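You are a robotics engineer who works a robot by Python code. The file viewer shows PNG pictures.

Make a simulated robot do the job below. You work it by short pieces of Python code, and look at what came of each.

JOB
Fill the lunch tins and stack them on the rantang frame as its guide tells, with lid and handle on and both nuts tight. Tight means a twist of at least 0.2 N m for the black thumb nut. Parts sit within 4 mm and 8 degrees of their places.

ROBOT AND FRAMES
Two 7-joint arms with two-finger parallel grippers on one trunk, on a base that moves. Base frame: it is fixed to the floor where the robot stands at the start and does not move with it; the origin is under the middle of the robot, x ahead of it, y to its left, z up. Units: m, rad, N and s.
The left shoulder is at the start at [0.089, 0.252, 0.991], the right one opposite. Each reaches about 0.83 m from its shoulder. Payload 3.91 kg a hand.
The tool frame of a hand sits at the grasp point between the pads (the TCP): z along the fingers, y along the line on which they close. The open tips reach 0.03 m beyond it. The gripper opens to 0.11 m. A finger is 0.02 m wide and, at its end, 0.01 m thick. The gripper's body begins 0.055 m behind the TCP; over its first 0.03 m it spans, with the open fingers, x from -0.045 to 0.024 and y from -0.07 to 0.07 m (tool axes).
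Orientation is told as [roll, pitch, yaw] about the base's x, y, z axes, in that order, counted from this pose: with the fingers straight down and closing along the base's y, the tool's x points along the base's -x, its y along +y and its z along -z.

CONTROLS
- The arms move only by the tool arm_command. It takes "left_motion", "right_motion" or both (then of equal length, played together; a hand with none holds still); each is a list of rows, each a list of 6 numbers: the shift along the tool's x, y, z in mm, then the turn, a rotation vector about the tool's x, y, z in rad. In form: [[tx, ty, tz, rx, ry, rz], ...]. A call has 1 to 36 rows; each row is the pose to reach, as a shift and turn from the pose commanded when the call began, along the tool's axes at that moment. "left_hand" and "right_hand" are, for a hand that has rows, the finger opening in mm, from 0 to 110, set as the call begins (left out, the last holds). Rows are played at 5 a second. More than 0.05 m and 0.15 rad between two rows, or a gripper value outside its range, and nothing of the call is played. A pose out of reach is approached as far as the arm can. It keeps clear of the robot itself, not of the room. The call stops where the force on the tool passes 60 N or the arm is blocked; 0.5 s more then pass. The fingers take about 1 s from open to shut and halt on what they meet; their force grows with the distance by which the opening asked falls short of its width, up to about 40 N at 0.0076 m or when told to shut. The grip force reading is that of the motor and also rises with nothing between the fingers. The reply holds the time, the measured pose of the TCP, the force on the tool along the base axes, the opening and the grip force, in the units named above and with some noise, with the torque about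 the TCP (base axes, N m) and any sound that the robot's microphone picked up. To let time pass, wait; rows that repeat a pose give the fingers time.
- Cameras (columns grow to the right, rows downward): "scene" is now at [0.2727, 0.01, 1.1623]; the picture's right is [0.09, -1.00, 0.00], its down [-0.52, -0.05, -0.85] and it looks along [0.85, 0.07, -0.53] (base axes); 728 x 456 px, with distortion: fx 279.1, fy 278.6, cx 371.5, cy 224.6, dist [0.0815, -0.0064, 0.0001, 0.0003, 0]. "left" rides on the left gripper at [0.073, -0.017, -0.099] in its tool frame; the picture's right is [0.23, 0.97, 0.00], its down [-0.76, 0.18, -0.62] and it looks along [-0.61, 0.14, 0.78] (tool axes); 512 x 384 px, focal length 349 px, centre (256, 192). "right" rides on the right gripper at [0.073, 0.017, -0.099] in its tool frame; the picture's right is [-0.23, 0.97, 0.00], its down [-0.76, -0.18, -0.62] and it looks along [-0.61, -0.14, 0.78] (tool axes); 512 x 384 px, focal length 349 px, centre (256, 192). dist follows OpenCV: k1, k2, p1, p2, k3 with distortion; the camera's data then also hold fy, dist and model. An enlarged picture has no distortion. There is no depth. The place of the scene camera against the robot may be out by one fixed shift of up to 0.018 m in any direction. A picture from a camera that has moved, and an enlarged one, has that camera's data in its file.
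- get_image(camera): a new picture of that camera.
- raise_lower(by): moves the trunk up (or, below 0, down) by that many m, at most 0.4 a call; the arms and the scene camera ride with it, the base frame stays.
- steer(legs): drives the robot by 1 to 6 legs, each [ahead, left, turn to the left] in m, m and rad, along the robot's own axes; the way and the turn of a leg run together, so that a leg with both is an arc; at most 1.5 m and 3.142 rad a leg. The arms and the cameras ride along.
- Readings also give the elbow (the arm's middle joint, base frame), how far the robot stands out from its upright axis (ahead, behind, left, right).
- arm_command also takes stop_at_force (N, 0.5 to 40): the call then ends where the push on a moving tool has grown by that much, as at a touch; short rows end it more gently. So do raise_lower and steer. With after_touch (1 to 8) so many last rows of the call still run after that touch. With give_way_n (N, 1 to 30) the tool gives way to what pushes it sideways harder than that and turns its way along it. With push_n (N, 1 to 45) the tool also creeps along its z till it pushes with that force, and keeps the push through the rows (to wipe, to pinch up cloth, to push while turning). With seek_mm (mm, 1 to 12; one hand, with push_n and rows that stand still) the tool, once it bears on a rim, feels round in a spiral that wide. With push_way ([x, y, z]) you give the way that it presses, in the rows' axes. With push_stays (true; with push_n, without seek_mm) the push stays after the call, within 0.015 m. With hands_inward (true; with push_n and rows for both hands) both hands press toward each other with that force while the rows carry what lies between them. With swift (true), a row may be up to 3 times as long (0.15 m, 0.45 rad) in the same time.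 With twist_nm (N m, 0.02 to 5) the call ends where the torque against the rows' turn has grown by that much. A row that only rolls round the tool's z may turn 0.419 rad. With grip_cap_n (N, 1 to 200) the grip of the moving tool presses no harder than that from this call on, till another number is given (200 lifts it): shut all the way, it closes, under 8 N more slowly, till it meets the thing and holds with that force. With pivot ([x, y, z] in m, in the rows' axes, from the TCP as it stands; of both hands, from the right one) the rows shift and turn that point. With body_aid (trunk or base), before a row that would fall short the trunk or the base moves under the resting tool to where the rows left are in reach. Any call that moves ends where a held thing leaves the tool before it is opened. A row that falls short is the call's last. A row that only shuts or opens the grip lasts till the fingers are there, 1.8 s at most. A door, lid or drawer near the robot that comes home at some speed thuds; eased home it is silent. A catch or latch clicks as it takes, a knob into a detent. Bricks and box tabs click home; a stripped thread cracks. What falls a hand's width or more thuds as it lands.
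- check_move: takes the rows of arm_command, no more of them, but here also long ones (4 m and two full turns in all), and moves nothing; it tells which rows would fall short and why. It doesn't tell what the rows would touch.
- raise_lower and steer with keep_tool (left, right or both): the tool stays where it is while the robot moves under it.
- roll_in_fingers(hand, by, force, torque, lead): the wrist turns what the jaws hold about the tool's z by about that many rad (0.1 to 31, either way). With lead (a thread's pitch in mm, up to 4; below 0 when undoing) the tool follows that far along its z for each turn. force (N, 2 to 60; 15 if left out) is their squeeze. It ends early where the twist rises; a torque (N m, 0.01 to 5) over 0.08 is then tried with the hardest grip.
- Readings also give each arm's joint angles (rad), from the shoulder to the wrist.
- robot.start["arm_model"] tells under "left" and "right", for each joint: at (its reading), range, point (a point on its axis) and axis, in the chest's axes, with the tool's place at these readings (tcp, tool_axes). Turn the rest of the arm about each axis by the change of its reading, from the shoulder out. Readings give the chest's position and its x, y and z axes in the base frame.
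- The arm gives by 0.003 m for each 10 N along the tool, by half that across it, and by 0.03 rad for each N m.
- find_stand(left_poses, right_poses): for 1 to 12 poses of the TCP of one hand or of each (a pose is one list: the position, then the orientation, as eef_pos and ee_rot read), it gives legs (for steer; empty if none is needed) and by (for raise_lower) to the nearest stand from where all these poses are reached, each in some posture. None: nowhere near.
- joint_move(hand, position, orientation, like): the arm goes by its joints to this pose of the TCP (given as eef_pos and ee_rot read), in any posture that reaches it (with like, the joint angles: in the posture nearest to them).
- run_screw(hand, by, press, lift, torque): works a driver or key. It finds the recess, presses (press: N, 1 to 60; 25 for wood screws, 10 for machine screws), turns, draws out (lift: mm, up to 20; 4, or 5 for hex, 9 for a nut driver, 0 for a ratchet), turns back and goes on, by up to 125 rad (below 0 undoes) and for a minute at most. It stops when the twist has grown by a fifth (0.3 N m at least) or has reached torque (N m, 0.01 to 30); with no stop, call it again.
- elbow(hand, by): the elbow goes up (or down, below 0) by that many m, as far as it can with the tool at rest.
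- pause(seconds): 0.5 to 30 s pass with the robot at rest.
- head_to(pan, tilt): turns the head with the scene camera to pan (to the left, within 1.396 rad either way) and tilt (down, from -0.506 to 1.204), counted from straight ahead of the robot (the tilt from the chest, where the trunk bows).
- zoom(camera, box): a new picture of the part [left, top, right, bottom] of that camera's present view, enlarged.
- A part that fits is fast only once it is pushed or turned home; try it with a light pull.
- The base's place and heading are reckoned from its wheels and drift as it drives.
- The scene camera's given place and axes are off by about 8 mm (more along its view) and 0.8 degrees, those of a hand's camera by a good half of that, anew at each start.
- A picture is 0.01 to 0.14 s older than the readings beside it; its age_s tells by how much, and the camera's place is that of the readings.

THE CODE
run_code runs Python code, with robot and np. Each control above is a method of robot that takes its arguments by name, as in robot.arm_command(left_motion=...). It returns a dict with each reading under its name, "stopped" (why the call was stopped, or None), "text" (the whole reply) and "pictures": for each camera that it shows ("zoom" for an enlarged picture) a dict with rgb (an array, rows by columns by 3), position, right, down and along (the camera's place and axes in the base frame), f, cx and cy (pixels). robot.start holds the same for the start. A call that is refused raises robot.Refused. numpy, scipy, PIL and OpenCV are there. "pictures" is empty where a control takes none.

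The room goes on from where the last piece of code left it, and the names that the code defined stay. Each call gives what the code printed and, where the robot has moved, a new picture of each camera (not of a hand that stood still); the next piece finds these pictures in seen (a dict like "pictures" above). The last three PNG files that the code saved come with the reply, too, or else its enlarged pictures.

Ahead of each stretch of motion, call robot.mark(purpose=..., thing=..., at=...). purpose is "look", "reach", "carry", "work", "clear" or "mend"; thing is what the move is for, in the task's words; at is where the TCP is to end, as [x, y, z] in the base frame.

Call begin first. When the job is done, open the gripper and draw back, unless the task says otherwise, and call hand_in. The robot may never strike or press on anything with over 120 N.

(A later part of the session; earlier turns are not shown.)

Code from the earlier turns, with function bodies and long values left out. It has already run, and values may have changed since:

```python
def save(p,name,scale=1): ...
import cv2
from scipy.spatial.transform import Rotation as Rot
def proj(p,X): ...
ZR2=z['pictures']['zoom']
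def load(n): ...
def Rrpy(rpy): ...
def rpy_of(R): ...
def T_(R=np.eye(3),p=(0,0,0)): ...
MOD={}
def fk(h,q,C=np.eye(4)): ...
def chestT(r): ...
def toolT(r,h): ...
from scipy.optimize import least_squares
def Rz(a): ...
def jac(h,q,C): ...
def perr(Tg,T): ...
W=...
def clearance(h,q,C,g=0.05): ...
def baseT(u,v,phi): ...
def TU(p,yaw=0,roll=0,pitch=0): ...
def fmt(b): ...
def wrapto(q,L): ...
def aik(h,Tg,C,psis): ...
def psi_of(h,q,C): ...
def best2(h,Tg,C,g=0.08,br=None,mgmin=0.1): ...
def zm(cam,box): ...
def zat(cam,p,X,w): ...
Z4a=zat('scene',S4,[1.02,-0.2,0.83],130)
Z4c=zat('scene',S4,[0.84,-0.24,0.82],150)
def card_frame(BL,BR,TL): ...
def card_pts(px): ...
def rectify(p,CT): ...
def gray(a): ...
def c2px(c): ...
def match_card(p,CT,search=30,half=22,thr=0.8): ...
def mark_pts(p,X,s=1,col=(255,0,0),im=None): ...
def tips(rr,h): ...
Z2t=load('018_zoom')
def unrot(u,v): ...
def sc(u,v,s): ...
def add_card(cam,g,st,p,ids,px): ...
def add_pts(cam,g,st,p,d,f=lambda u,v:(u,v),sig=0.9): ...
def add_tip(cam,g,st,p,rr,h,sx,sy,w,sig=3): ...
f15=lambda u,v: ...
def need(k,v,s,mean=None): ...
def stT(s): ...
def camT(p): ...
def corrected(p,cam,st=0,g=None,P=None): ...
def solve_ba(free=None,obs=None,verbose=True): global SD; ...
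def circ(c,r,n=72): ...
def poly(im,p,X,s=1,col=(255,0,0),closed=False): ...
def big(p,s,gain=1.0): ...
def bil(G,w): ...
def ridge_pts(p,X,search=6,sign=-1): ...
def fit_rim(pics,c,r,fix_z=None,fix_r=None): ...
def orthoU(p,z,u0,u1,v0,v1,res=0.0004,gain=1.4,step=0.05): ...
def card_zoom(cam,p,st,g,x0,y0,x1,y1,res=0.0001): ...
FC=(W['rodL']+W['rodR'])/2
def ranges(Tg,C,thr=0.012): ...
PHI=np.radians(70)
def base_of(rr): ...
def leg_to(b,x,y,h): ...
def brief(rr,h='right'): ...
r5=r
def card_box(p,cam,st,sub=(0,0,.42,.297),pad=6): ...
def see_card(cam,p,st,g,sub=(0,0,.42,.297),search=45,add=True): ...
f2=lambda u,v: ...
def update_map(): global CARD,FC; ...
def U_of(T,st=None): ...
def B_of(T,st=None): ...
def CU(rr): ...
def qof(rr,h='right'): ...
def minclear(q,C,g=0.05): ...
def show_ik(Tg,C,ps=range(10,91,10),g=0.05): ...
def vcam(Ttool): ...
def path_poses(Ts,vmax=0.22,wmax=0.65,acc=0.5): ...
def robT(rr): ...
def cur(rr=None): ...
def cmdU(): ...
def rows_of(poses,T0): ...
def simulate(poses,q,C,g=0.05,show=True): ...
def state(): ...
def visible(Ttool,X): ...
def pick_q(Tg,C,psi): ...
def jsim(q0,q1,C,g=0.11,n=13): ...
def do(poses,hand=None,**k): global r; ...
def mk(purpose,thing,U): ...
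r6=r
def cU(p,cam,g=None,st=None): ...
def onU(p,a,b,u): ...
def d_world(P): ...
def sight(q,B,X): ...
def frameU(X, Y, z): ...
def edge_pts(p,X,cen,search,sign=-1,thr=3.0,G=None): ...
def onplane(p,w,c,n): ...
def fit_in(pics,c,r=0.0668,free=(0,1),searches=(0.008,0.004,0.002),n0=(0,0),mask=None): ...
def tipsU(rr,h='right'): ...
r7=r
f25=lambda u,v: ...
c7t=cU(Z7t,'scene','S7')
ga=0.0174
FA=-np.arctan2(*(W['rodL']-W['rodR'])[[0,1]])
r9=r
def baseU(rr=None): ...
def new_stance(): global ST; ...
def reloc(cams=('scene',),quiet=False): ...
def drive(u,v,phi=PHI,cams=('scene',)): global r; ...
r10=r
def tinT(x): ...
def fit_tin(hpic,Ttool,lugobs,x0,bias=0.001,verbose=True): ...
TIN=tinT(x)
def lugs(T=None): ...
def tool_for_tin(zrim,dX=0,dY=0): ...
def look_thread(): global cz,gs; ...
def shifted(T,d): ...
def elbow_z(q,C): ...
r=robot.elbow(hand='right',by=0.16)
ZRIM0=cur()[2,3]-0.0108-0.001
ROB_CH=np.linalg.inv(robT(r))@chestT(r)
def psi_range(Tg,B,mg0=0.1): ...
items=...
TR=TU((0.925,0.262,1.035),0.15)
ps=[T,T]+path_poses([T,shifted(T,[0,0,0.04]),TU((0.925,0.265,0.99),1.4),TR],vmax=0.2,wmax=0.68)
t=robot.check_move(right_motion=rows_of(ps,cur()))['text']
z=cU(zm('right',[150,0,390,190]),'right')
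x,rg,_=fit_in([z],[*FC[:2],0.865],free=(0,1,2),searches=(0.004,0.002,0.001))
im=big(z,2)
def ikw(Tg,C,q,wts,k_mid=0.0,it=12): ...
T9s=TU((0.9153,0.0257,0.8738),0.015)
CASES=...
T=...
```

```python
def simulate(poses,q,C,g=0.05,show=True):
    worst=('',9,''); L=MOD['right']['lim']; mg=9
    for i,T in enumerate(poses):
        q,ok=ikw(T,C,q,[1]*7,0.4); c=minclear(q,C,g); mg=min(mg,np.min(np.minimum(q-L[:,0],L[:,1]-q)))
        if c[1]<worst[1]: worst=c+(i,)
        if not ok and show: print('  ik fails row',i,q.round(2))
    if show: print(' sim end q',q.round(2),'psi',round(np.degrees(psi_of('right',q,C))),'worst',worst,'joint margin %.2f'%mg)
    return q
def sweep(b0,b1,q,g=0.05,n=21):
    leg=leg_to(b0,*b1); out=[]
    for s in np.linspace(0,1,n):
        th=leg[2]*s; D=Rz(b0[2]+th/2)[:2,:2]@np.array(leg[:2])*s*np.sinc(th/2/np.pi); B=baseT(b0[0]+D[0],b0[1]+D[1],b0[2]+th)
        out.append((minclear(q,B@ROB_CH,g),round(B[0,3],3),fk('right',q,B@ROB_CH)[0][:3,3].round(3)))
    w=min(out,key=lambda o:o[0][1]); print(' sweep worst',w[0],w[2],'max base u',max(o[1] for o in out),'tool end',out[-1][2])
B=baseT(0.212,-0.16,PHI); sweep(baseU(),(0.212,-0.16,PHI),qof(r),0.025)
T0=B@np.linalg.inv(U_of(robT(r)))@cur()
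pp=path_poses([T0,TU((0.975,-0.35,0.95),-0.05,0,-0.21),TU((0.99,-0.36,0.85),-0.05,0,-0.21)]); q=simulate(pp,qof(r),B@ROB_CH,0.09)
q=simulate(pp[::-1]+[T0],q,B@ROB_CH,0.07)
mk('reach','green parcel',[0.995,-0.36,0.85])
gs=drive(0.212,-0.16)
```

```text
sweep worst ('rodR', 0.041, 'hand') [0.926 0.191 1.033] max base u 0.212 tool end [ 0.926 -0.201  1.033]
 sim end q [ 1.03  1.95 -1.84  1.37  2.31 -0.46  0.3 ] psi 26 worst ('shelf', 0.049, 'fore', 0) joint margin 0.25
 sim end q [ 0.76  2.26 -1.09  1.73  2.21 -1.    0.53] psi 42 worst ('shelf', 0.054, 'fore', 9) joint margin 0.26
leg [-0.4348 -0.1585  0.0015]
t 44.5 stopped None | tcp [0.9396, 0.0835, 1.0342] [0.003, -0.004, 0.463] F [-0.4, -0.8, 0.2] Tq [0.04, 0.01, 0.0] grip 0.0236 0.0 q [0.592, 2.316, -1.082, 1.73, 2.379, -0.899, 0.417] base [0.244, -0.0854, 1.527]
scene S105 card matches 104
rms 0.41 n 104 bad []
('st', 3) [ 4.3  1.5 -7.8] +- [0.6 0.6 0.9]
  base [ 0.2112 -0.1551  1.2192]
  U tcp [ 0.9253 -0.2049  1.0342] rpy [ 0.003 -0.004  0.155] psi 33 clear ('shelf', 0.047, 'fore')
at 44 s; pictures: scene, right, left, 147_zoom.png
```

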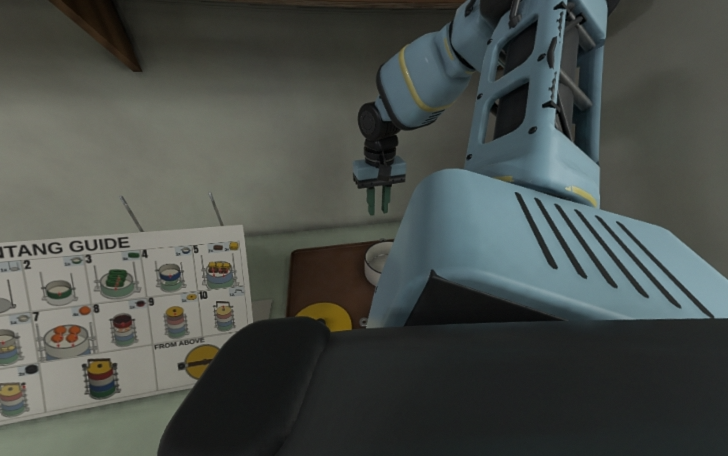

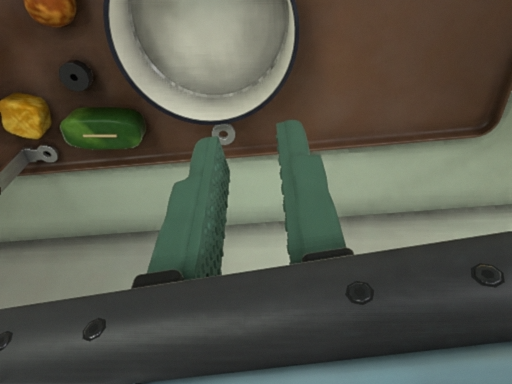

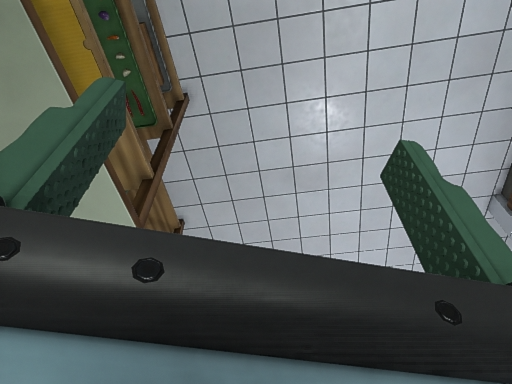

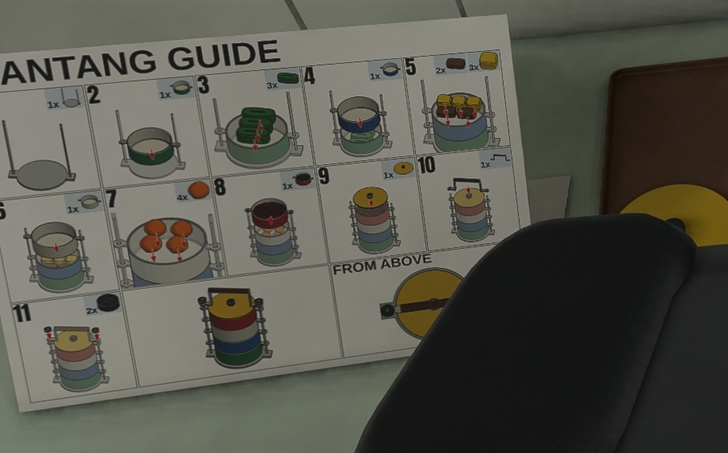

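```python
r12=r; z12=zm('right',[0,40,180,175]); h12=cU(z12,'right')
ZTRAY=0.8085
def seg(p,kind):
    a=cv2.GaussianBlur(np.asarray(p['rgb']),(0,0),0.9).astype(np.float32); R,G,B=a[...,0],a[...,1],a[...,2]; S=R+G+B+1
    if kind=='green': m=(G>R*1.08+1)&(G>B*1.55)
    if kind=='yellow': m=(G>R*0.6)&(B<G*0.45)&(R>G*1.05)
    if kind=='orange': m=(B<R*0.3)&(G<R*0.68)&(G>R*0.28)
    if kind=='black': m=(R<G*1.18)&(S<np.percentile(S,60))
    return cv2.morphologyEx(m.astype(np.uint8),cv2.MORPH_OPEN,np.ones((3,3),np.uint8))
def blob(p,kind,X):
    m=seg(p,kind); n,lab,st,cen=cv2.connectedComponentsWithStats(m); w=proj(p,X)
    best_=min((i for i in range(1,n) if st[i,4]>60),key=lambda i:np.linalg.norm(cen[i]-w)); ys,xs=np.nonzero(lab==best_)
    return cv2.convexHull(np.c_[xs,ys].astype(np.int32))[:,0].astype(float)
DIRS=np.array([[np.cos(t),np.sin(t)] for t in np.linspace(0,2*np.pi,37)[:-1]])
_t=np.linspace(0,2*np.pi,49)[:-1]; _f=np.linspace(-np.pi/2,np.pi/2,13)
def sq(dim,e1,e2):
    sp=lambda a,e:np.sign(a)*np.abs(a)**e
    F,Tt=np.meshgrid(_f,_t); return np.stack([dim[0]/2*sp(np.cos(F),e2)*sp(np.cos(Tt),e1),dim[1]/2*sp(np.cos(F),e2)*sp(np.sin(Tt),e1),dim[2]/2*sp(np.sin(F),e2)],-1).reshape(-1,3)
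def obj_pts(x,z0): return sq(x[3:6],x[6],x[7])@Rz(x[2]).T+[x[0],x[1],z0+x[5]/2]
def fit_obj(pics,hulls,x0,z0,free):
    x=np.array(x0,float); free=list(free)
    def f(y):
        z=x.copy(); z[free]=y; P=obj_pts(z,z0); o=[]
        for p,hl in zip(pics,hulls):
            k=np.linalg.norm(P[0]-p['position'])/p['f']*1000; o.append(((proj(p,P)@DIRS.T).max(0)-(hl@DIRS.T).max(0)-0.5)*k)
        return np.concatenate(o)
    s=least_squares(f,x[free],loss='cauchy',f_scale=0.8,x_scale=np.array([.001,.001,.03,.001,.001,.001,.1,.1])[free]); x[free]=s.x
    print('   obj',x.round(4),'med',np.median(np.abs(s.fun)).round(2),'max',np.abs(s.fun).max().round(1)); return x
def draw_obj(im,p,P,s,col=(255,0,0)):
    hl=cv2.convexHull(((proj(p,P)+.5)*s-.5).astype(np.float32)); cv2.polylines(im,[hl.round().astype(np.int32)],True,col,1,cv2.LINE_AA)
u4a,u4c,u2t,uR2=cU(Z4a,'scene','S4',0),cU(Z4c,'scene','S4',0),cU(Z2t,'scene','S2',0),cU(ZR2,'right','R2',0)
pB=[0.691,-0.454,0.82]; xB=fit_obj([u4c,uR2],[blob(p,'green',pB) for p in(u4c,uR2)],[0.691,-0.454,1.12,0.072,0.034,0.027,0.45,0.3],ZTRAY,range(8))
pA=[0.727,-0.36,0.82]; xA=fit_obj([u4c,uR2,u2t],[blob(p,'green',pA) for p in(u4c,uR2,u2t)],[0.727,-0.36,0.17,0.072,0.034,0.027,0.45,0.3],ZTRAY,range(8))
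pC=[1.0,-0.36,0.82]; xC=fit_obj([h12,u4a],[blob(p,'green',pC) for p in(h12,u4a)],[1.0,-0.36,1.52,0.072,0.034,0.027,0.45,0.3],ZTRAY,range(8))
pY=[0.98,-0.43,0.82]; xY2=fit_obj([h12,u4a,u2t],[blob(p,'yellow',pY) for p in(h12,u4a,u2t)],[0.98,-0.43,1.2,0.035,0.035,0.025,0.35,0.3],ZTRAY,range(8))
pY=[0.68,-0.59,0.82]; xY1=fit_obj([u4c,uR2],[blob(p,'yellow',pY) for p in(u4c,uR2)],[0.68,-0.59,0.1,0.035,0.035,0.025,0.35,0.3],ZTRAY,range(8))
im=big(h12,2,1.2); draw_obj(im,h12,obj_pts(xC,ZTRAY),2); draw_obj(im,h12,obj_pts(xY2,ZTRAY),2); save(im,'a.png')
im=big(u4c,1.8,1.6)
for x in(xA,xB,xC,xY1,xY2): draw_obj(im,u4c,obj_pts(x,ZTRAY),1.8)
save(im,'b.png')
```

```text
code68:18: RuntimeWarning: divide by zero encountered in power
  sp=lambda a,e:np.sign(a)*np.abs(a)**e
code68:18: RuntimeWarning: invalid value encountered in multiply
  sp=lambda a,e:np.sign(a)*np.abs(a)**e
   obj [ 0.6927 -0.4533  1.2362  0.074   0.0352  0.0247  0.6097  0.    ] med 0.24 max 1.0
   obj [ 0.7267 -0.3576  0.2349  0.0734  0.034   0.0274  0.5274  0.1041] med 0.53 max 1.5
   obj [ 1.002  -0.3597  1.4817  0.0747  0.0349  0.0255  0.5467  0.1413] med 0.39 max 8.2
   obj [ 0.9847 -0.4339  1.2104  0.0389  0.0395  0.0186  0.64    0.    ] med 0.82 max 5.3
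   obj [ 0.6822 -0.5866  0.0408  0.036   0.0415  0.0197  0.4614  0.0533] med 0.54 max 8.7
at 44 s; pictures: a.png, b.png
```

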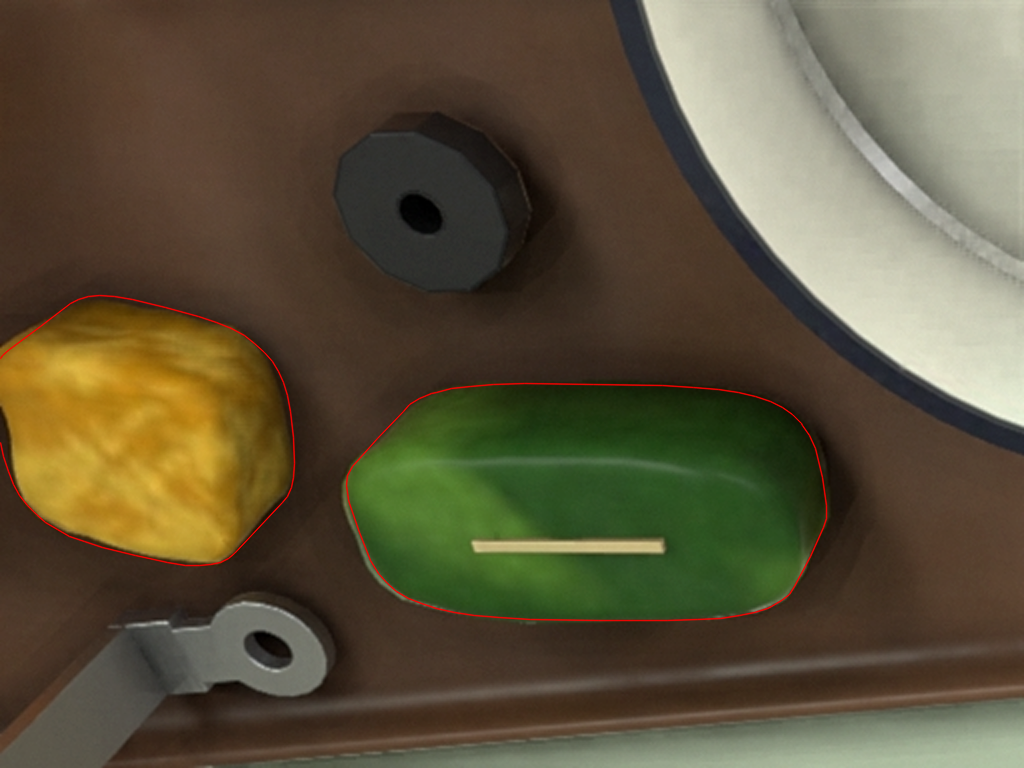

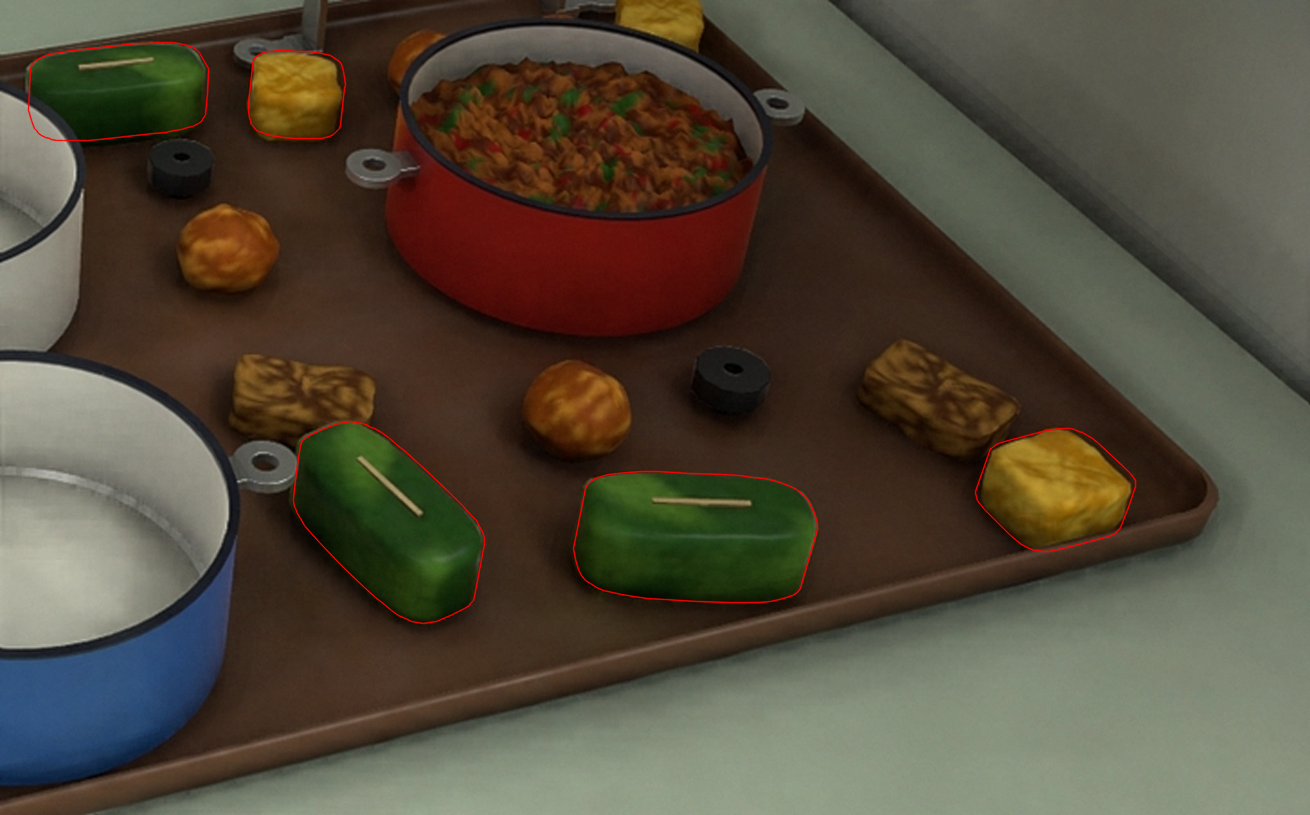

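```python
ZF0=0.866-0.052  # floor of the green tin
def grasp_rel(tilt,d,htip):
    """tool pose in the piece's frame (x across = toward the wall, y along the closing line, origin on its underside).
    tilt<0: wrist toward -x.  d: x of the fingers' middle at the height of the tips + 5 mm; htip: height of the lower tip corner"""
    R=Rrpy([0,tilt,0]); zc=htip+0.01*abs(np.sin(tilt)); tip=np.array([d-np.tan(tilt)*0.005,0,zc]); return T_(R,tip-R[:,2]*0.03)
def slot(X,Y,z,yaw=0): return T_(Rz(FA+yaw),frameU(X,Y,z))
GB=grasp_rel(-0.25,-0.007,0.008); GF=grasp_rel(0.28,0.007,0.008); GM=grasp_rel(0,0,0.009)
for v in(0.27,0.31,0.35,0.39):
    C=baseT(0.212,v,PHI)@ROB_CH
    for n,Tg in(('back',slot(0,0.037,ZF0)@GB),('mid',slot(0,0,ZF0)@GM),('front',slot(0,-0.037,ZF0)@GF)):
        s=''
        for psi in(20,25,30,35,40,50):
            q=pick_q(Tg,C,psi)
            if q is None: s+=' | --'; continue
            c=clearance('right',q,C,0.078); c={k:x for k,x in c.items()}; k=min(c,key=lambda k:c[k][0]); s+=' | %d %s %s %.0f'%(psi,k[:4],c[k][1][:2],1000*c[k][0])
        print(v,n,s)
print((slot(0,0.037,ZF0)@GB)[:3,3],(slot(0,0.037,ZF0)@GB@[0,0,-.19,1]))
```

```text
0.27 back  | 20 rodL ha 26 | 25 rodL ha 26 | 30 guid fo 24 | 35 guid fo 22 | 40 guid fo 20 | 50 guid fo 14
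0.27 mid  | 20 rodL ha 25 | 25 rodL ha 25 | 30 rodR fo 21 | 35 rodR fo 17 | 40 rodR fo 13 | 50 rodR fo 6
0.27 front  | 20 rodR fo 13 | 25 rodR fo 9 | 30 rodR fo 5 | 35 rodR fo 1 | 40 rodR fo -3 | 50 rodR fo -11
0.31 back  | 20 rodL ha 26 | 25 guid fo 24 | 30 guid fo 22 | 35 guid fo 20 | 40 guid fo 17 | 50 guid fo 11
0.31 mid  | 20 rodL ha 25 | 25 rodL ha 25 | 30 rodL ha 25 | 35 rodR fo 21 | 40 rodR fo 17 | 50 rodR fo 11
0.31 front  | 20 rodR fo 17 | 25 rodR fo 13 | 30 rodR fo 9 | 35 rodR fo 5 | 40 rodR fo 1 | 50 rodR fo -6
0.35 back  | 20 guid fo 24 | 25 guid fo 22 | 30 guid fo 19 | 35 guid fo 17 | 40 guid fo 13 | 50 guid fo 7
0.35 mid  | 20 rodL ha 25 | 25 rodL ha 25 | 30 rodL ha 25 | 35 rodL ha 25 | 40 rodR fo 22 | 50 rodR fo 16
0.35 front  | 20 rodR fo 21 | 25 rodR fo 17 | 30 rodR fo 13 | 35 rodR fo 10 | 40 rodR fo 6 | 50 rodR fo -1
0.39 back  | 20 guid fo 21 | 25 guid fo 19 | 30 guid fo 16 | 35 guid fo 13 | 40 guid fo 10 | 50 guid fo 2
0.39 mid  | 20 rodL ha 25 | 25 rodL ha 25 | 30 rodL ha 25 | 35 rodL ha 25 | 40 rodL ha 25 | 50 guid fo 20
0.39 front  | 20 rodR fo 25 | 25 rodR fo 22 | 30 rodR fo 18 | 35 rodR fo 15 | 40 rodR fo 11 | 50 rodR fo 5
[1.00944683 0.26399138 0.85354141] [0.96245538 0.2651907  1.03763477 1.        ]
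at 44 s; pictures: none, as the robot has not moved
```

```python
def go(way,hand=None,g=None,vmax=0.22,wmax=0.68,acc=0.5,minc=0.008,pre=0,**k):
    T=cur(); ps=[T]*pre+path_poses([T]+list(way),vmax=vmax,wmax=wmax,acc=acc); gg=g if g is not None else (hand/1000 if hand is not None else r['right_grip_width'])
    q=qof(r); C=CU(r); worst=('',9); ok_=True
    for P in ps:
        q,ok=ikw(P,C,q,[1]*7,0.4); c=minclear(q,C,gg); ok_&=ok
        if c[1]<worst[1]: worst=c
    t=robot.check_move(right_motion=rows_of(ps,T))['text']
    print(' plan',len(ps),'rows, worst',worst,'psi',round(np.degrees(psi_of('right',q,C))),'' if t.startswith('every') else t)
    if not t.startswith('every') or worst[1]<minc or len(ps)>36: raise RuntimeError('not moved')
    return do(ps,hand=hand,**k)
def piece(x,z0=None,flip=0): return T_(Rz(x[2]-np.pi/2+flip),(x[0],x[1],ZTRAY if z0 is None else z0))
Tg=piece(xC)@GB; print(Tg[:3,3],rpy_of(Tg[:3,:3]))
go([shifted(Tg,[-0.015,0.03,0.11]),shifted(Tg,[0,0.003,0.045])],hand=84)
def look_obj(kind,x,z0=None,free=(0,1,2),w=260,extra=()):
    z0=ZTRAY if z0 is None else z0
    p=robot.get_image(camera='right')['pictures']['right']; X=[x[0],x[1],z0+x[5]/2]; c=proj(cU(p,'right'),X)
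    l=np.clip(c[0]-w/2,0,512-w);t=np.clip(c[1]-w*3/8,0,384-w*.75); z=cU(zm('right',[l,t,l+w,t+w*.75]),'right')
    return z
z=look_obj('green',xC,w=400); im=big(z,2.4,1.2); draw_obj(im,z,obj_pts(xC,ZTRAY),2.4); draw_obj(im,z,obj_pts(xY2,ZTRAY),2.4); save(im,'a.png')
```

```text
[ 0.98889481 -0.35848252  0.84804141] [-6.93889390e-18 -2.50000000e-01 -8.90822799e-02]
 plan 8 rows, worst ('shelf', 0.05, 'fore') psi 26 
t 46.4 stopped None | tcp [1.0477, -0.0398, 0.8925] [-0.005, -0.249, 0.223] F [0.0, 0.4, 0.4] Tq [-0.03, -0.02, 0.03] grip 0.0844 0.1 q [0.833, 2.046, -1.665, 1.475, 2.318, -0.429, 0.379] base [0.2439, -0.0851, 1.527]
   > right joints allow a turn about the tool's z of: [2.967, -3.665]
  U tcp [ 0.991  -0.3551  0.8925] rpy [-0.005 -0.249 -0.085] psi 23 clear ('shelf', 0.114, 'fore')
at 46 s; pictures: scene, right, left, a.png
```

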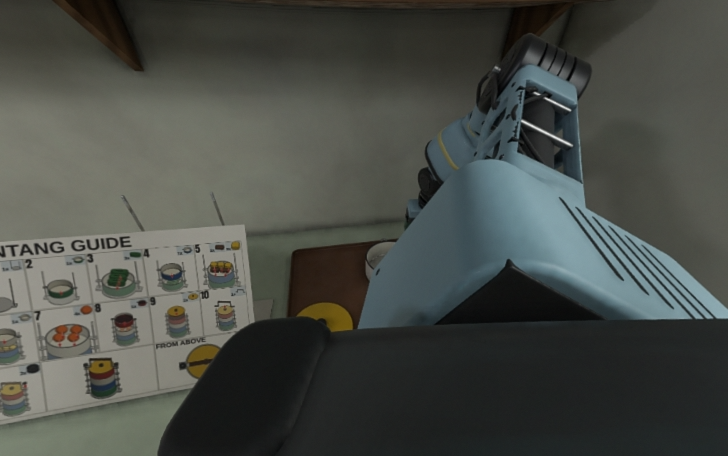

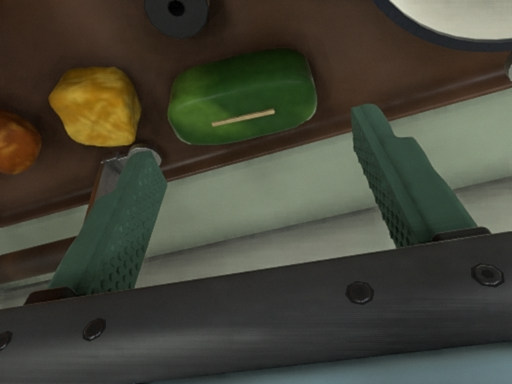

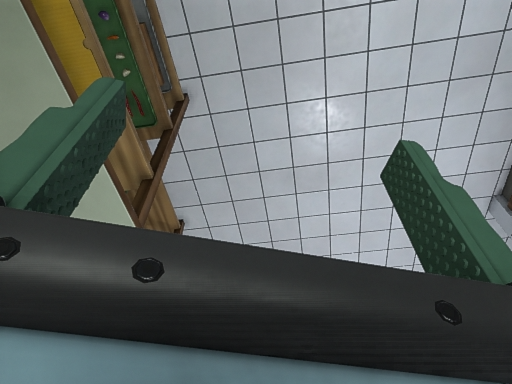

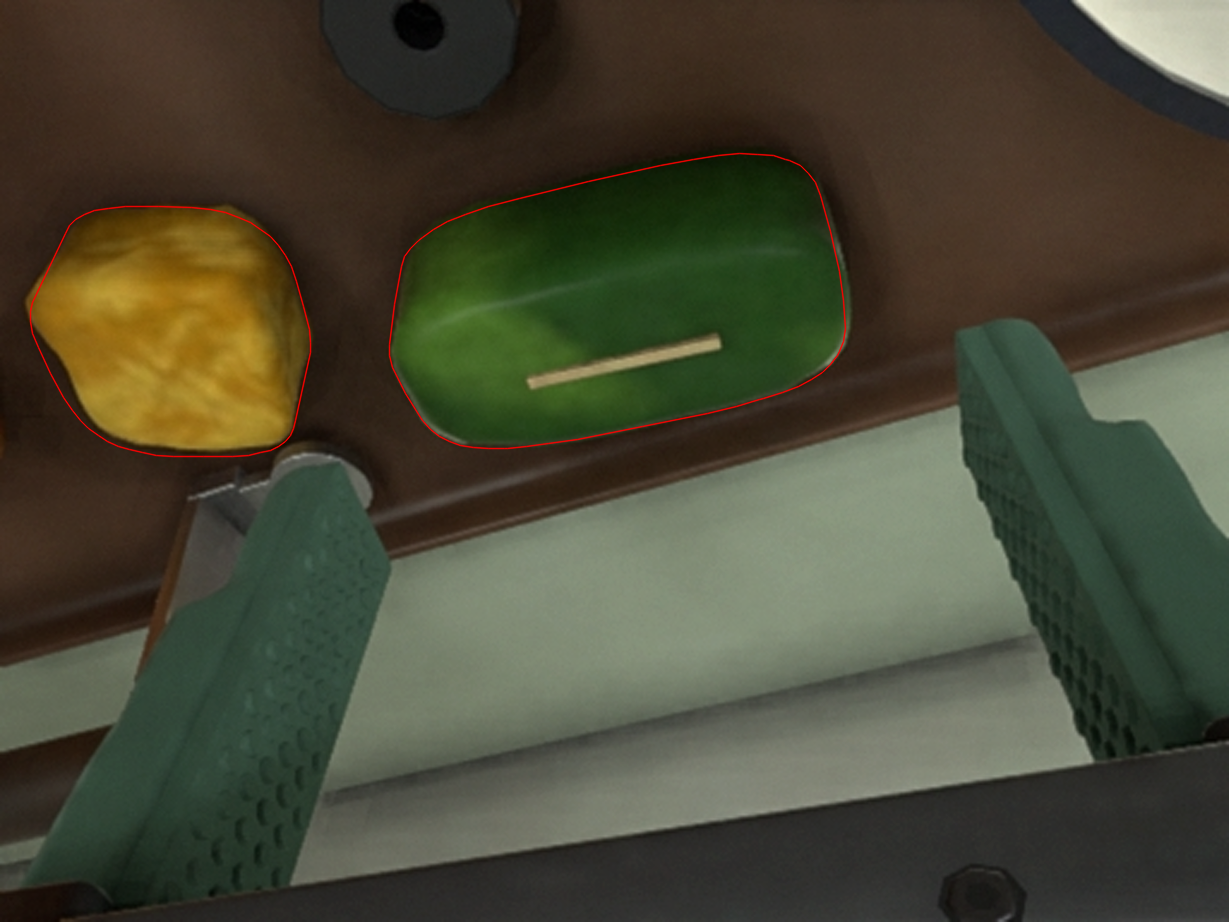

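```python
Tg=piece(xC)@GB; Tg[1,3]+=0.0005
go([shifted(Tg,[0,0.0025,0.02]),shifted(Tg,[0,0.002,0])],vmax=0.1,acc=0.3)
do([Tg],hand=0,grip_cap_n=14)
```

```text
plan 4 rows, worst ('shelf', 0.118, 'fore') psi 22 
t 47.6 stopped None | tcp [1.0451, -0.0402, 0.8486] [0.002, -0.249, 0.211] F [0.1, -0.2, 0.0] Tq [-0.03, -0.01, -0.02] grip 0.0844 0.0 q [0.874, 1.948, -1.758, 1.422, 2.339, -0.354, 0.372] base [0.2439, -0.0851, 1.527]
   > right joints allow a turn about the tool's z of: [2.967, -3.665]
  U tcp [ 0.9884 -0.3547  0.8486] rpy [ 0.002 -0.249 -0.097] psi 21 clear ('shelf', 0.133, 'elbow')
t 48.8 stopped None | tcp [1.0459, -0.0423, 0.8493] [0.004, -0.252, 0.219] F [-0.4, 0.1, 0.8] Tq [0.05, 0.02, 0.01] grip 0.0723 6.1 q [0.897, 1.95, -1.777, 1.415, 2.347, -0.358, 0.347] base [0.2439, -0.0851, 1.527]
   > right joints allow a turn about the tool's z of: [2.967, -3.665]
  U tcp [ 0.9885 -0.3569  0.8493] rpy [ 0.004 -0.252 -0.089] psi 21 clear ('wall', 0.133, 'hand')
at 49 s; pictures: scene, right
```

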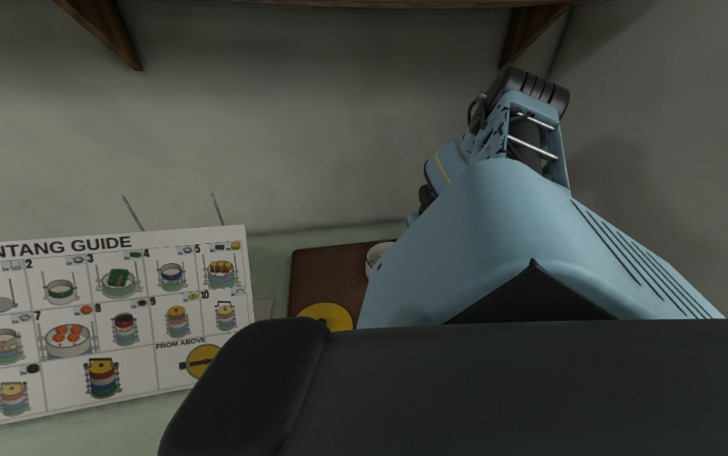

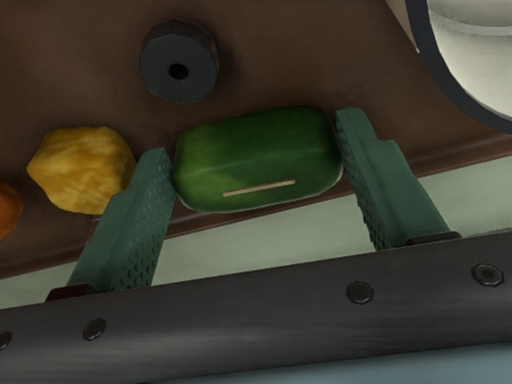

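```python
def toothpick(p,X,z,R=0.03):
    a=np.asarray(p['rgb']).astype(np.float32); Rr,G,B=a[...,0],a[...,1],a[...,2]; w=proj(p,X); rad=R*p['f']/np.linalg.norm(np.array(X)-p['position'])
    yy,xx=np.mgrid[:a.shape[0],:a.shape[1]]; near=np.hypot(xx-w[0],yy-w[1])<rad
    m=near&(Rr>G*1.0)&(Rr<G*1.32)&(B>G*0.45)&(B<G*0.85)&(G>1.15*np.median(G[near]))
    n,lab,st,cen=cv2.connectedComponentsWithStats(cv2.morphologyEx(m.astype(np.uint8),cv2.MORPH_CLOSE,np.ones((3,3),np.uint8)))
    i=min((i for i in range(1,n) if st[i,4]>25),key=lambda i:np.linalg.norm(cen[i]-w)); ys,xs=np.nonzero(lab==i)
    P=onplane(p,np.c_[xs,ys].astype(float),np.array([0,0,z]),np.array([0,0,1.]))[:,:2]; c=P.mean(0); d=np.linalg.svd(P-c,full_matrices=False)[2][0]; t=(P-c)@d; lo,hi=np.percentile(t,[0.5,99.5])
    return (c+d*(lo+hi)/2).round(4),round(float(np.arctan2(d[1],d[0])%np.pi),4),round(float(hi-lo),4)
zz=look_obj('green',xC,w=240)
for zt in(0.834,0.836): print(zt,toothpick(h12,[xC[0],xC[1],zt],zt),toothpick(z,[xC[0],xC[1],zt],zt),toothpick(zz,[xC[0],xC[1],zt],zt))
c_,a_,_=toothpick(zz,[xC[0],xC[1],0.8355],0.8355); HELD=np.linalg.inv(cur())@piece([c_[0],c_[1],a_]); IM_GRASP=seen['right']['rgb']
mk('carry','green parcel',(slot(0,0.037,ZF0)@GB))
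go([shifted(cur(),[-0.003,0.002,0.05]),TU((0.92,-0.215,1.035),0.0,0,-0.1)])
save(np.hstack([IM_GRASP,robot.get_image(camera='right')['pictures']['right']['rgb']]),'a.png',1.5)
```

```text
0.834 (array([ 1.0034, -0.3605]), 1.5019, 0.0322) (array([ 1.0032, -0.3593]), 1.4953, 0.0318) (array([ 1.003, -0.36 ]), 1.4725, 0.0312)
0.836 (array([ 1.0023, -0.3595]), 1.5019, 0.032) (array([ 1.0016, -0.3589]), 1.4953, 0.0314) (array([ 1.0006, -0.3594]), 1.4721, 0.0305)
 plan 9 rows, worst ('shelf', 0.054, 'fore') psi 34 
t 51.0 stopped None | tcp [0.936, 0.0728, 1.034] [-0.003, -0.098, 0.312] F [-0.5, 0.0, -1.0] Tq [0.0, 0.0, 0.05] grip 0.07 11.6 q [0.611, 2.382, -1.138, 1.84, 2.309, -0.757, 0.621] base [0.244, -0.0851, 1.527]
   > right joints allow a turn about the tool's z of: [2.793, -3.84]
  U tcp [ 0.9187 -0.214   1.034 ] rpy [-0.003 -0.098  0.004] psi 31 clear ('shelf', 0.052, 'fore')
at 51 s; pictures: scene, right, a.png
```

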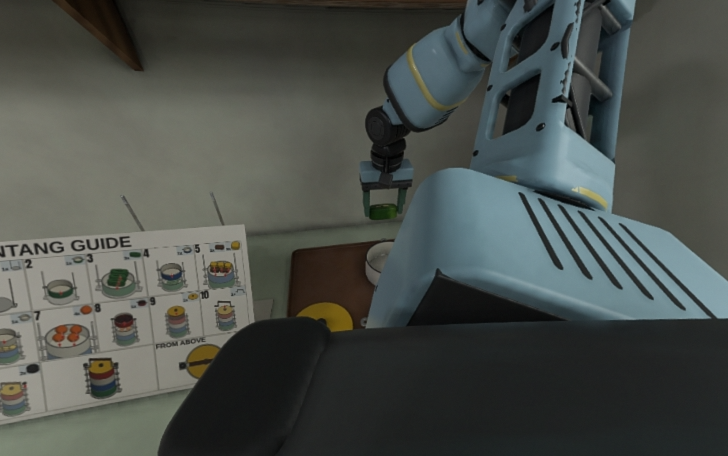

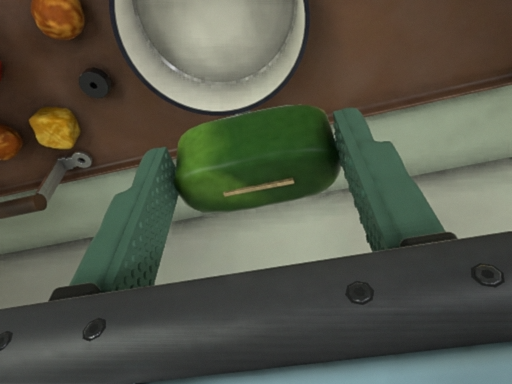

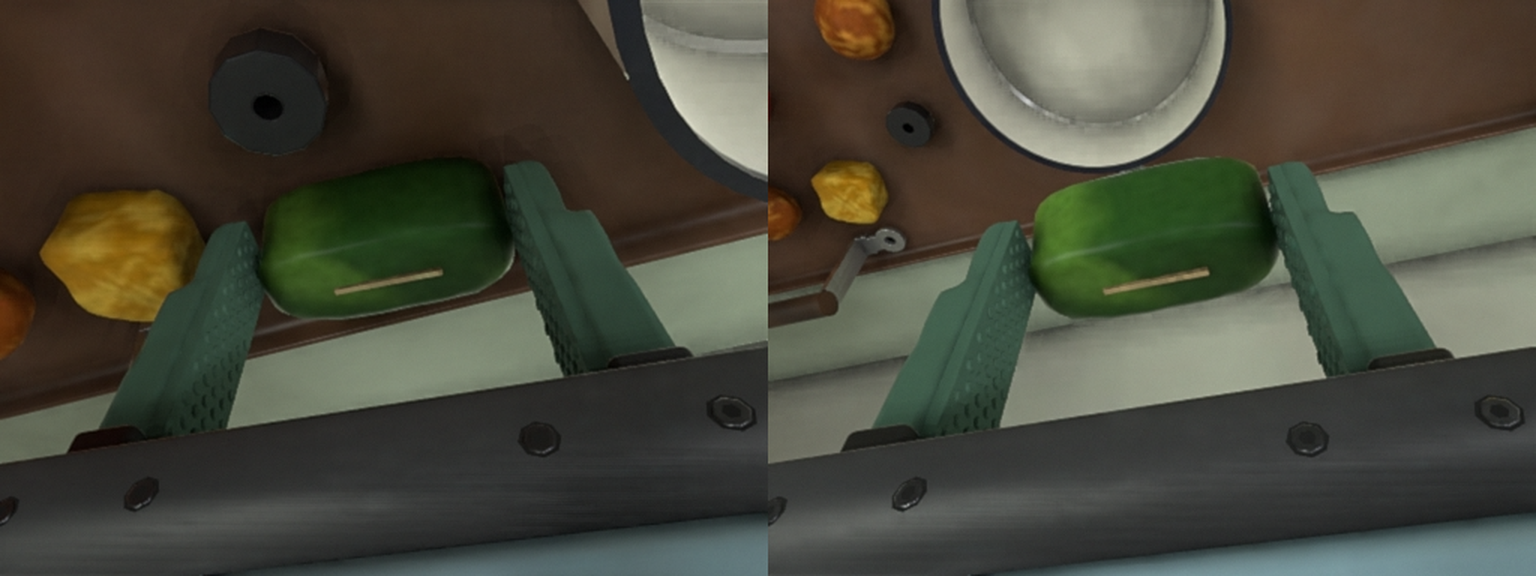

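```python
HELD=HELD@T_(p=(0.0018,-0.0003,0))
def held_clear(T,dim):
    P=sq(dim,0.55,0.15)@Rz(np.pi/2).T+[0,0,dim[2]/2]; Th=T@HELD; return P@Th[:3,:3].T+Th[:3,3]
P=held_clear(cur(),(0.074,0.035,0.026)); print('piece u range',P[:,0].min().round(3),P[:,0].max().round(3))
sweep(baseU(),(0.212,0.31,PHI),qof(r),0.07)
gs=drive(0.212,0.31)
def tin_seen(zrim,box=(120,0,420,225),free=(0,1)):
    z=cU(zm('right',box),'right'); x,rg,_=fit_in([z],[*FC[:2],zrim],free=free,searches=(0.005,0.002,0.001)); print('   vs map mm',((x[:2]-FC[:2])*1000).round(1))
    im=big(z,2); poly(im,z,rg,2)
    for k in('rodL','rodR'): poly(im,z,[[*W[k][:2],0.809],W[k]],2,(0,255,255))
    save(im,'a.png'); return x
x=tin_seen(0.866)
```

```text
piece u range 0.91 0.948
 sweep worst ('guide', 0.045, 'hand') [0.919 0.048 1.034] max base u 0.212 tool end [0.919 0.258 1.034]
leg [0.4368 0.1589 0.0025]
t 54.4 stopped None | tcp [0.7943, 0.5112, 1.0338] [-0.002, -0.098, 0.312] F [-0.3, 1.0, -1.3] Tq [0.01, 0.01, -0.01] grip 0.07 11.5 q [0.611, 2.381, -1.14, 1.838, 2.309, -0.757, 0.62] base [0.1032, 0.3497, 1.528]
scene S106 card matches 46
rms 0.43 n 46 bad []
('st', 4) [ 4.6  4.8 -8.3] +- [1.  1.1 1.5]
  base [0.2102 0.3051 1.2197]
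  U tcp [0.9178 0.2493 1.0338] rpy [-0.002 -0.098  0.004] psi 31 clear ('guide', 0.045, 'hand')
   fit [0.9848 0.2643 0.866  0.0668 0.     0.    ] med 0.12 n [99]
   vs map mm [-0.8 -0.3]
at 54 s; pictures: scene, right, left, a.png
```

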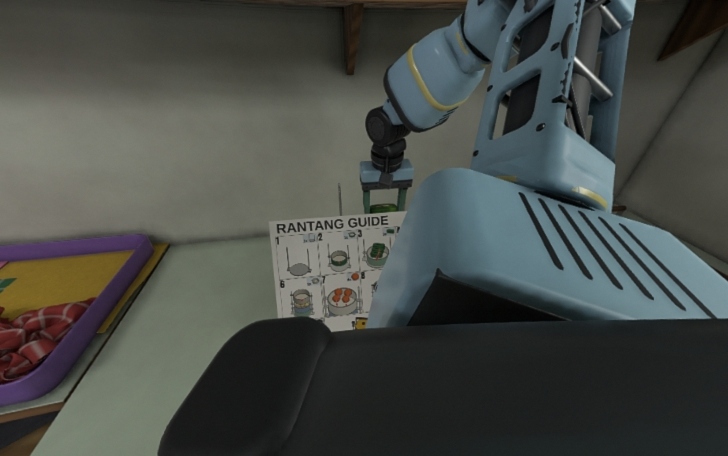

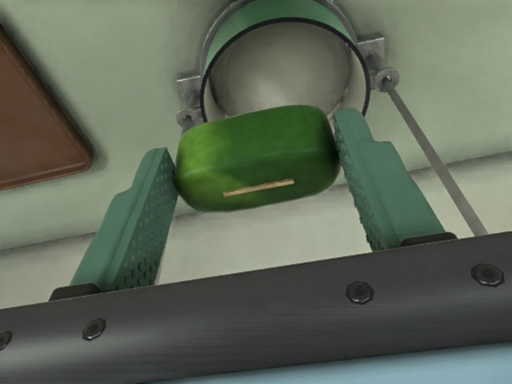

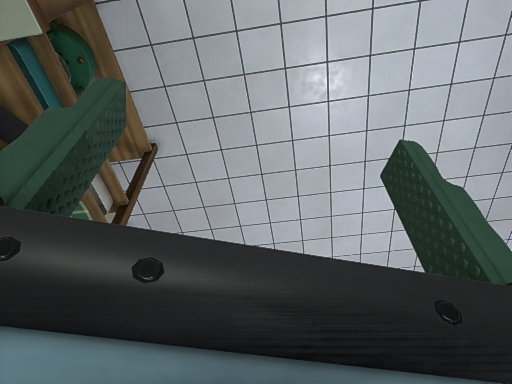

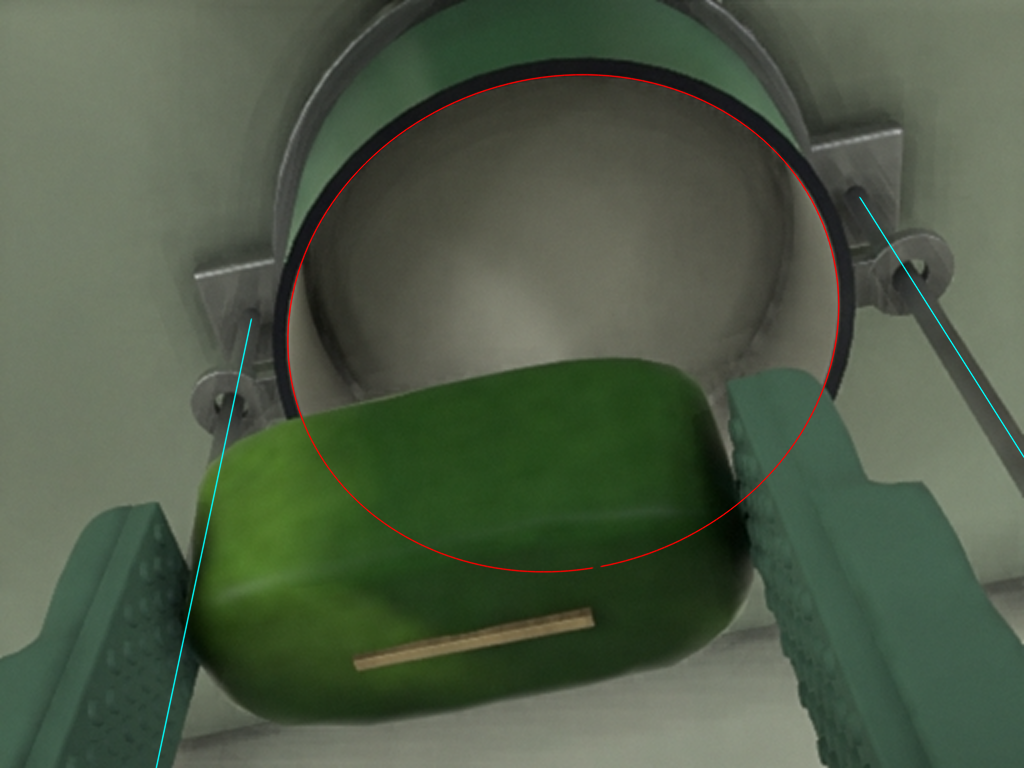

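```python
TC=np.array([0.9848,0.2643])
def slot(X,Y,z,yaw=0): return T_(Rz(FA+yaw),(TC[0]+Y*np.cos(FA)+X*np.sin(FA),TC[1]+Y*np.sin(FA)-X*np.cos(FA),z))
def tool_at(X,Y,z,yaw=0): return slot(X,Y,z,yaw)@np.linalg.inv(HELD)
def finger_r(T,g,zrim):
    P=[]
    for s in(-1,1):
        for x in(-.01,.01):
            for y,z in((0.0105,0.03),(0.0118,0.025),(0.0118,0.008),(0.0168,0.007),(0.018,-0.02),(0.018,-0.04)): P.append((T@[x,s*(g/2+y),z,1])[:3])
    P=np.array(P); P=P[P[:,2]<zrim+0.004]; return round(float(np.linalg.norm(P[:,:2]-TC,axis=1).max()),4) if len(P) else 0
print(finger_r(tool_at(0,0.037,ZF0),0.076,0.866),finger_r(tool_at(0,0.029,ZF0+0.008),0.072,0.866))
go([TU((0.95,0.263,1.01),FA,0,-0.15),tool_at(0,0.022,0.91),tool_at(0,0.027,ZF0+0.03),tool_at(0,0.029,ZF0+0.01)],vmax=0.15,acc=0.3)
x=tin_seen(0.866,box=(0,0,512,384),free=(0,1,2))
Th=cur()@HELD; print('piece',(np.linalg.inv(slot(0,0,0))@Th)[:3,3].round(4),Rot.from_matrix((np.linalg.inv(slot(0,0,0))@Th)[:3,:3]).as_rotvec().round(3))
```

```text
0.0655 0.0601
 plan 10 rows, worst ('guide', 0.021, 'hand') psi 30 
t 56.8 stopped None | tcp [0.8681, 0.5522, 0.8635] [0.003, -0.255, 0.291] F [0.5, 0.1, 1.0] Tq [0.02, 0.0, 0.02] grip 0.07 11.6 q [0.209, 1.932, -0.969, 1.499, 2.025, -0.421, 0.862] base [0.1032, 0.3498, 1.528]
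   > right joints allow a turn about the tool's z of: [2.618, -3.84]
  U tcp [1.0005 0.266  0.8635] rpy [ 0.003 -0.255 -0.017] psi 25 clear ('rodL', 0.024, 'hand')
   fit [0.9836 0.2645 0.8668 0.0668 0.     0.    ] med 0.14 n [106]
   vs map mm [-2.  -0.1]
piece [3.050e-02 4.000e-04 8.227e-01] [-0.001 -0.003 -0.002]
at 57 s; pictures: scene, right, a.png
```

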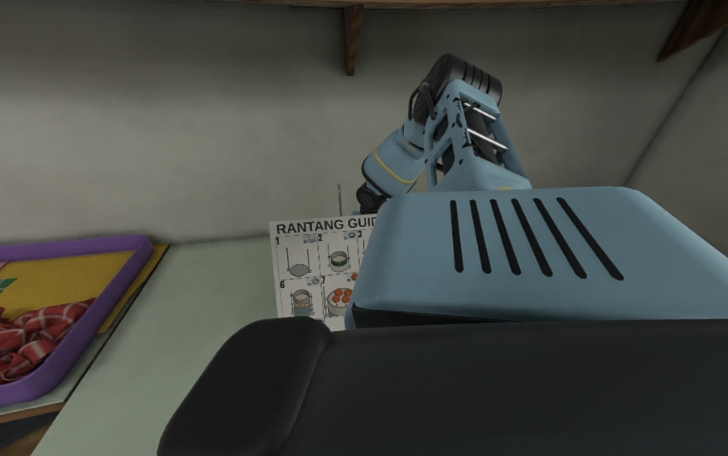

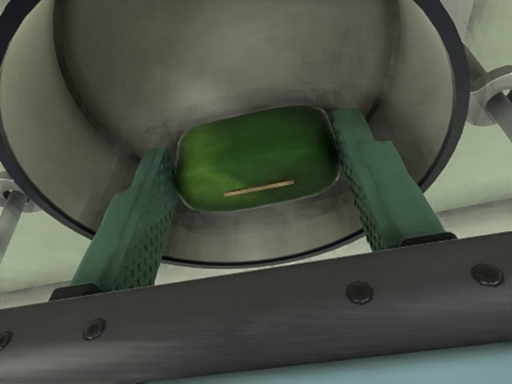

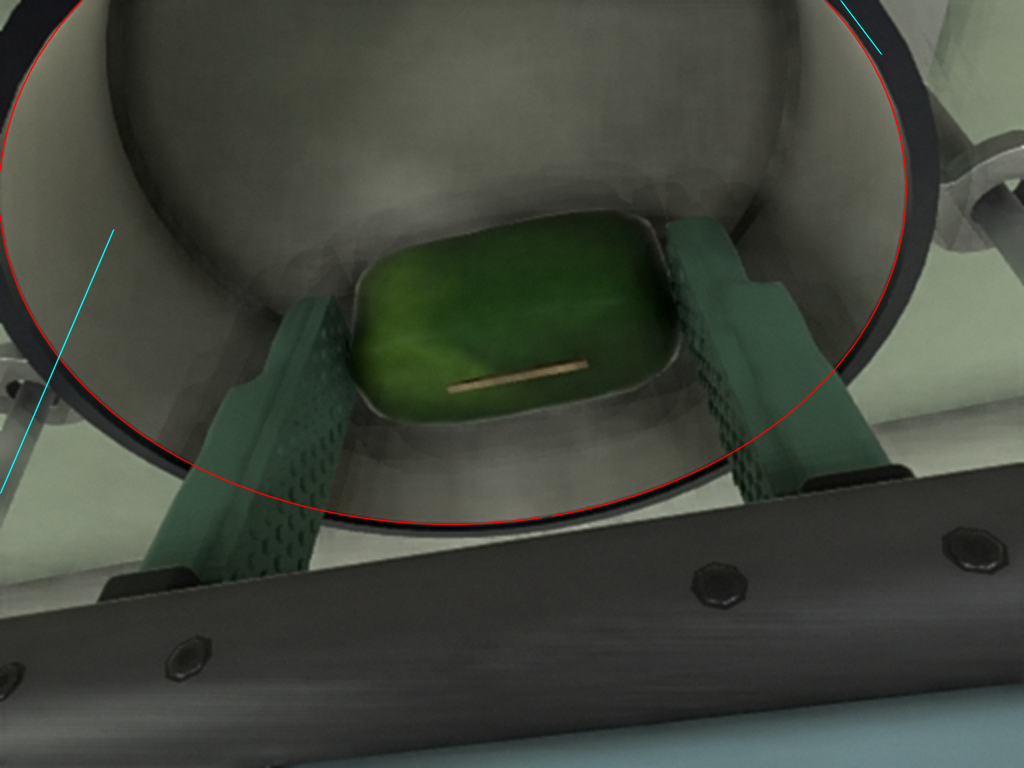

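```python
TC=np.array([0.9843,0.2644])
def piece_now():
    D=np.linalg.inv(slot(0,0,0))@cur()@HELD; print('  piece Y,-X,z',D[:3,3].round(4),'rot',Rot.from_matrix(D[:3,:3]).as_rotvec().round(3))
ps=[tool_at(0,Y,ZF0+z) for Y,z in((0.034,0.007),(0.0368,0.005),(0.0368,0.003),(0.0368,0.001),(0.0368,-0.001),(0.0368,-0.003),(0.0368,-0.005))]
do(ps,stop_at_force=2.5); piece_now()
```

```text
t 58.2 stopped stopped in row 5 (right hand): the force on the tool changed by as much as was asked; the commanded pose now lies on the row's line, as far along as the tool got | tcp [0.8726, 0.5542, 0.862] [0.005, -0.255, 0.291] F [0.4, -0.9, -0.1] Tq [0.02, 0.03, 0.0] grip 0.07 11.8 q [0.216, 1.908, -0.958, 1.464, 2.026, -0.44, 0.843] base [0.1032, 0.3499, 1.528]
   > right joints allow a turn about the tool's z of: [2.618, -3.84]
   > stopped in row 5 (right hand): the force on the tool changed by as much as was asked; the commanded pose now lies on the row's line, as far along as the tool got
  U tcp [1.0054 0.2665 0.862 ] rpy [ 0.005 -0.255 -0.017] psi 26 clear ('rodL', 0.025, 'hand')
  piece Y,-X,z [0.0358 0.0011 0.8212] rot [ 0.001 -0.003 -0.001]
at 58 s; pictures: scene, right
```

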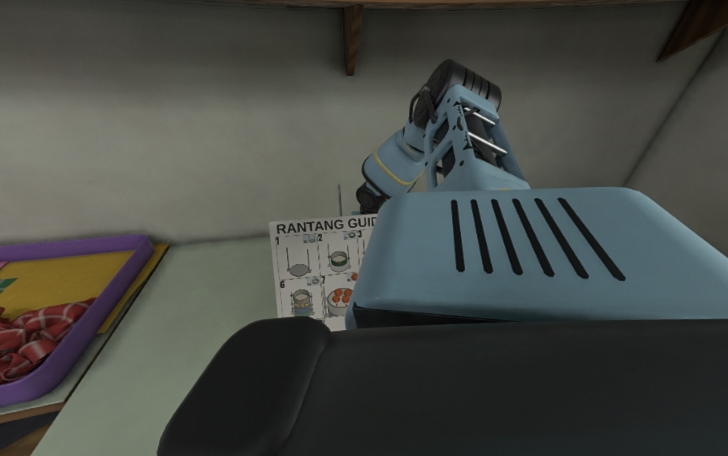

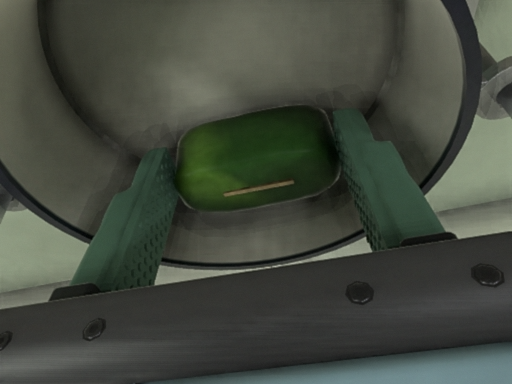

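```python
Tt=U_of(toolT(r10,'right'),2)@TIN; hh=cU(load('119_right'),'right',None,2); im=big(hh,2.5,1.1)
for d,rr,col in((0.040,0.0668,(255,0,0)),(0.045,0.0668,(0,255,0)),(0.050,0.0668,(0,128,255))): poly(im,hh,circ([0,0,-d],rr)@Tt[:3,:3].T+Tt[:3,3],2.5,col)
save(im[:750,:800],'a.png',1.3)
im=big(c7t,2,1.5)
for d,rr,col in((0.040,0.0668,(255,0,0)),(0.045,0.0668,(0,255,0)),(0.050,0.0668,(0,128,255))): poly(im,c7t,circ([0.9147,-0.0425,0.863-d],rr),2,col)
poly(im,c7t,circ([0.9147,-0.0425,0.863-0.050],0.07),2,(255,255,0));poly(im,c7t,circ([0.9147,-0.0425,0.863-0.055],0.07),2,(255,0,255))
save(im,'b.png')
```

```text
at 58 s; pictures: a.png, b.png
```

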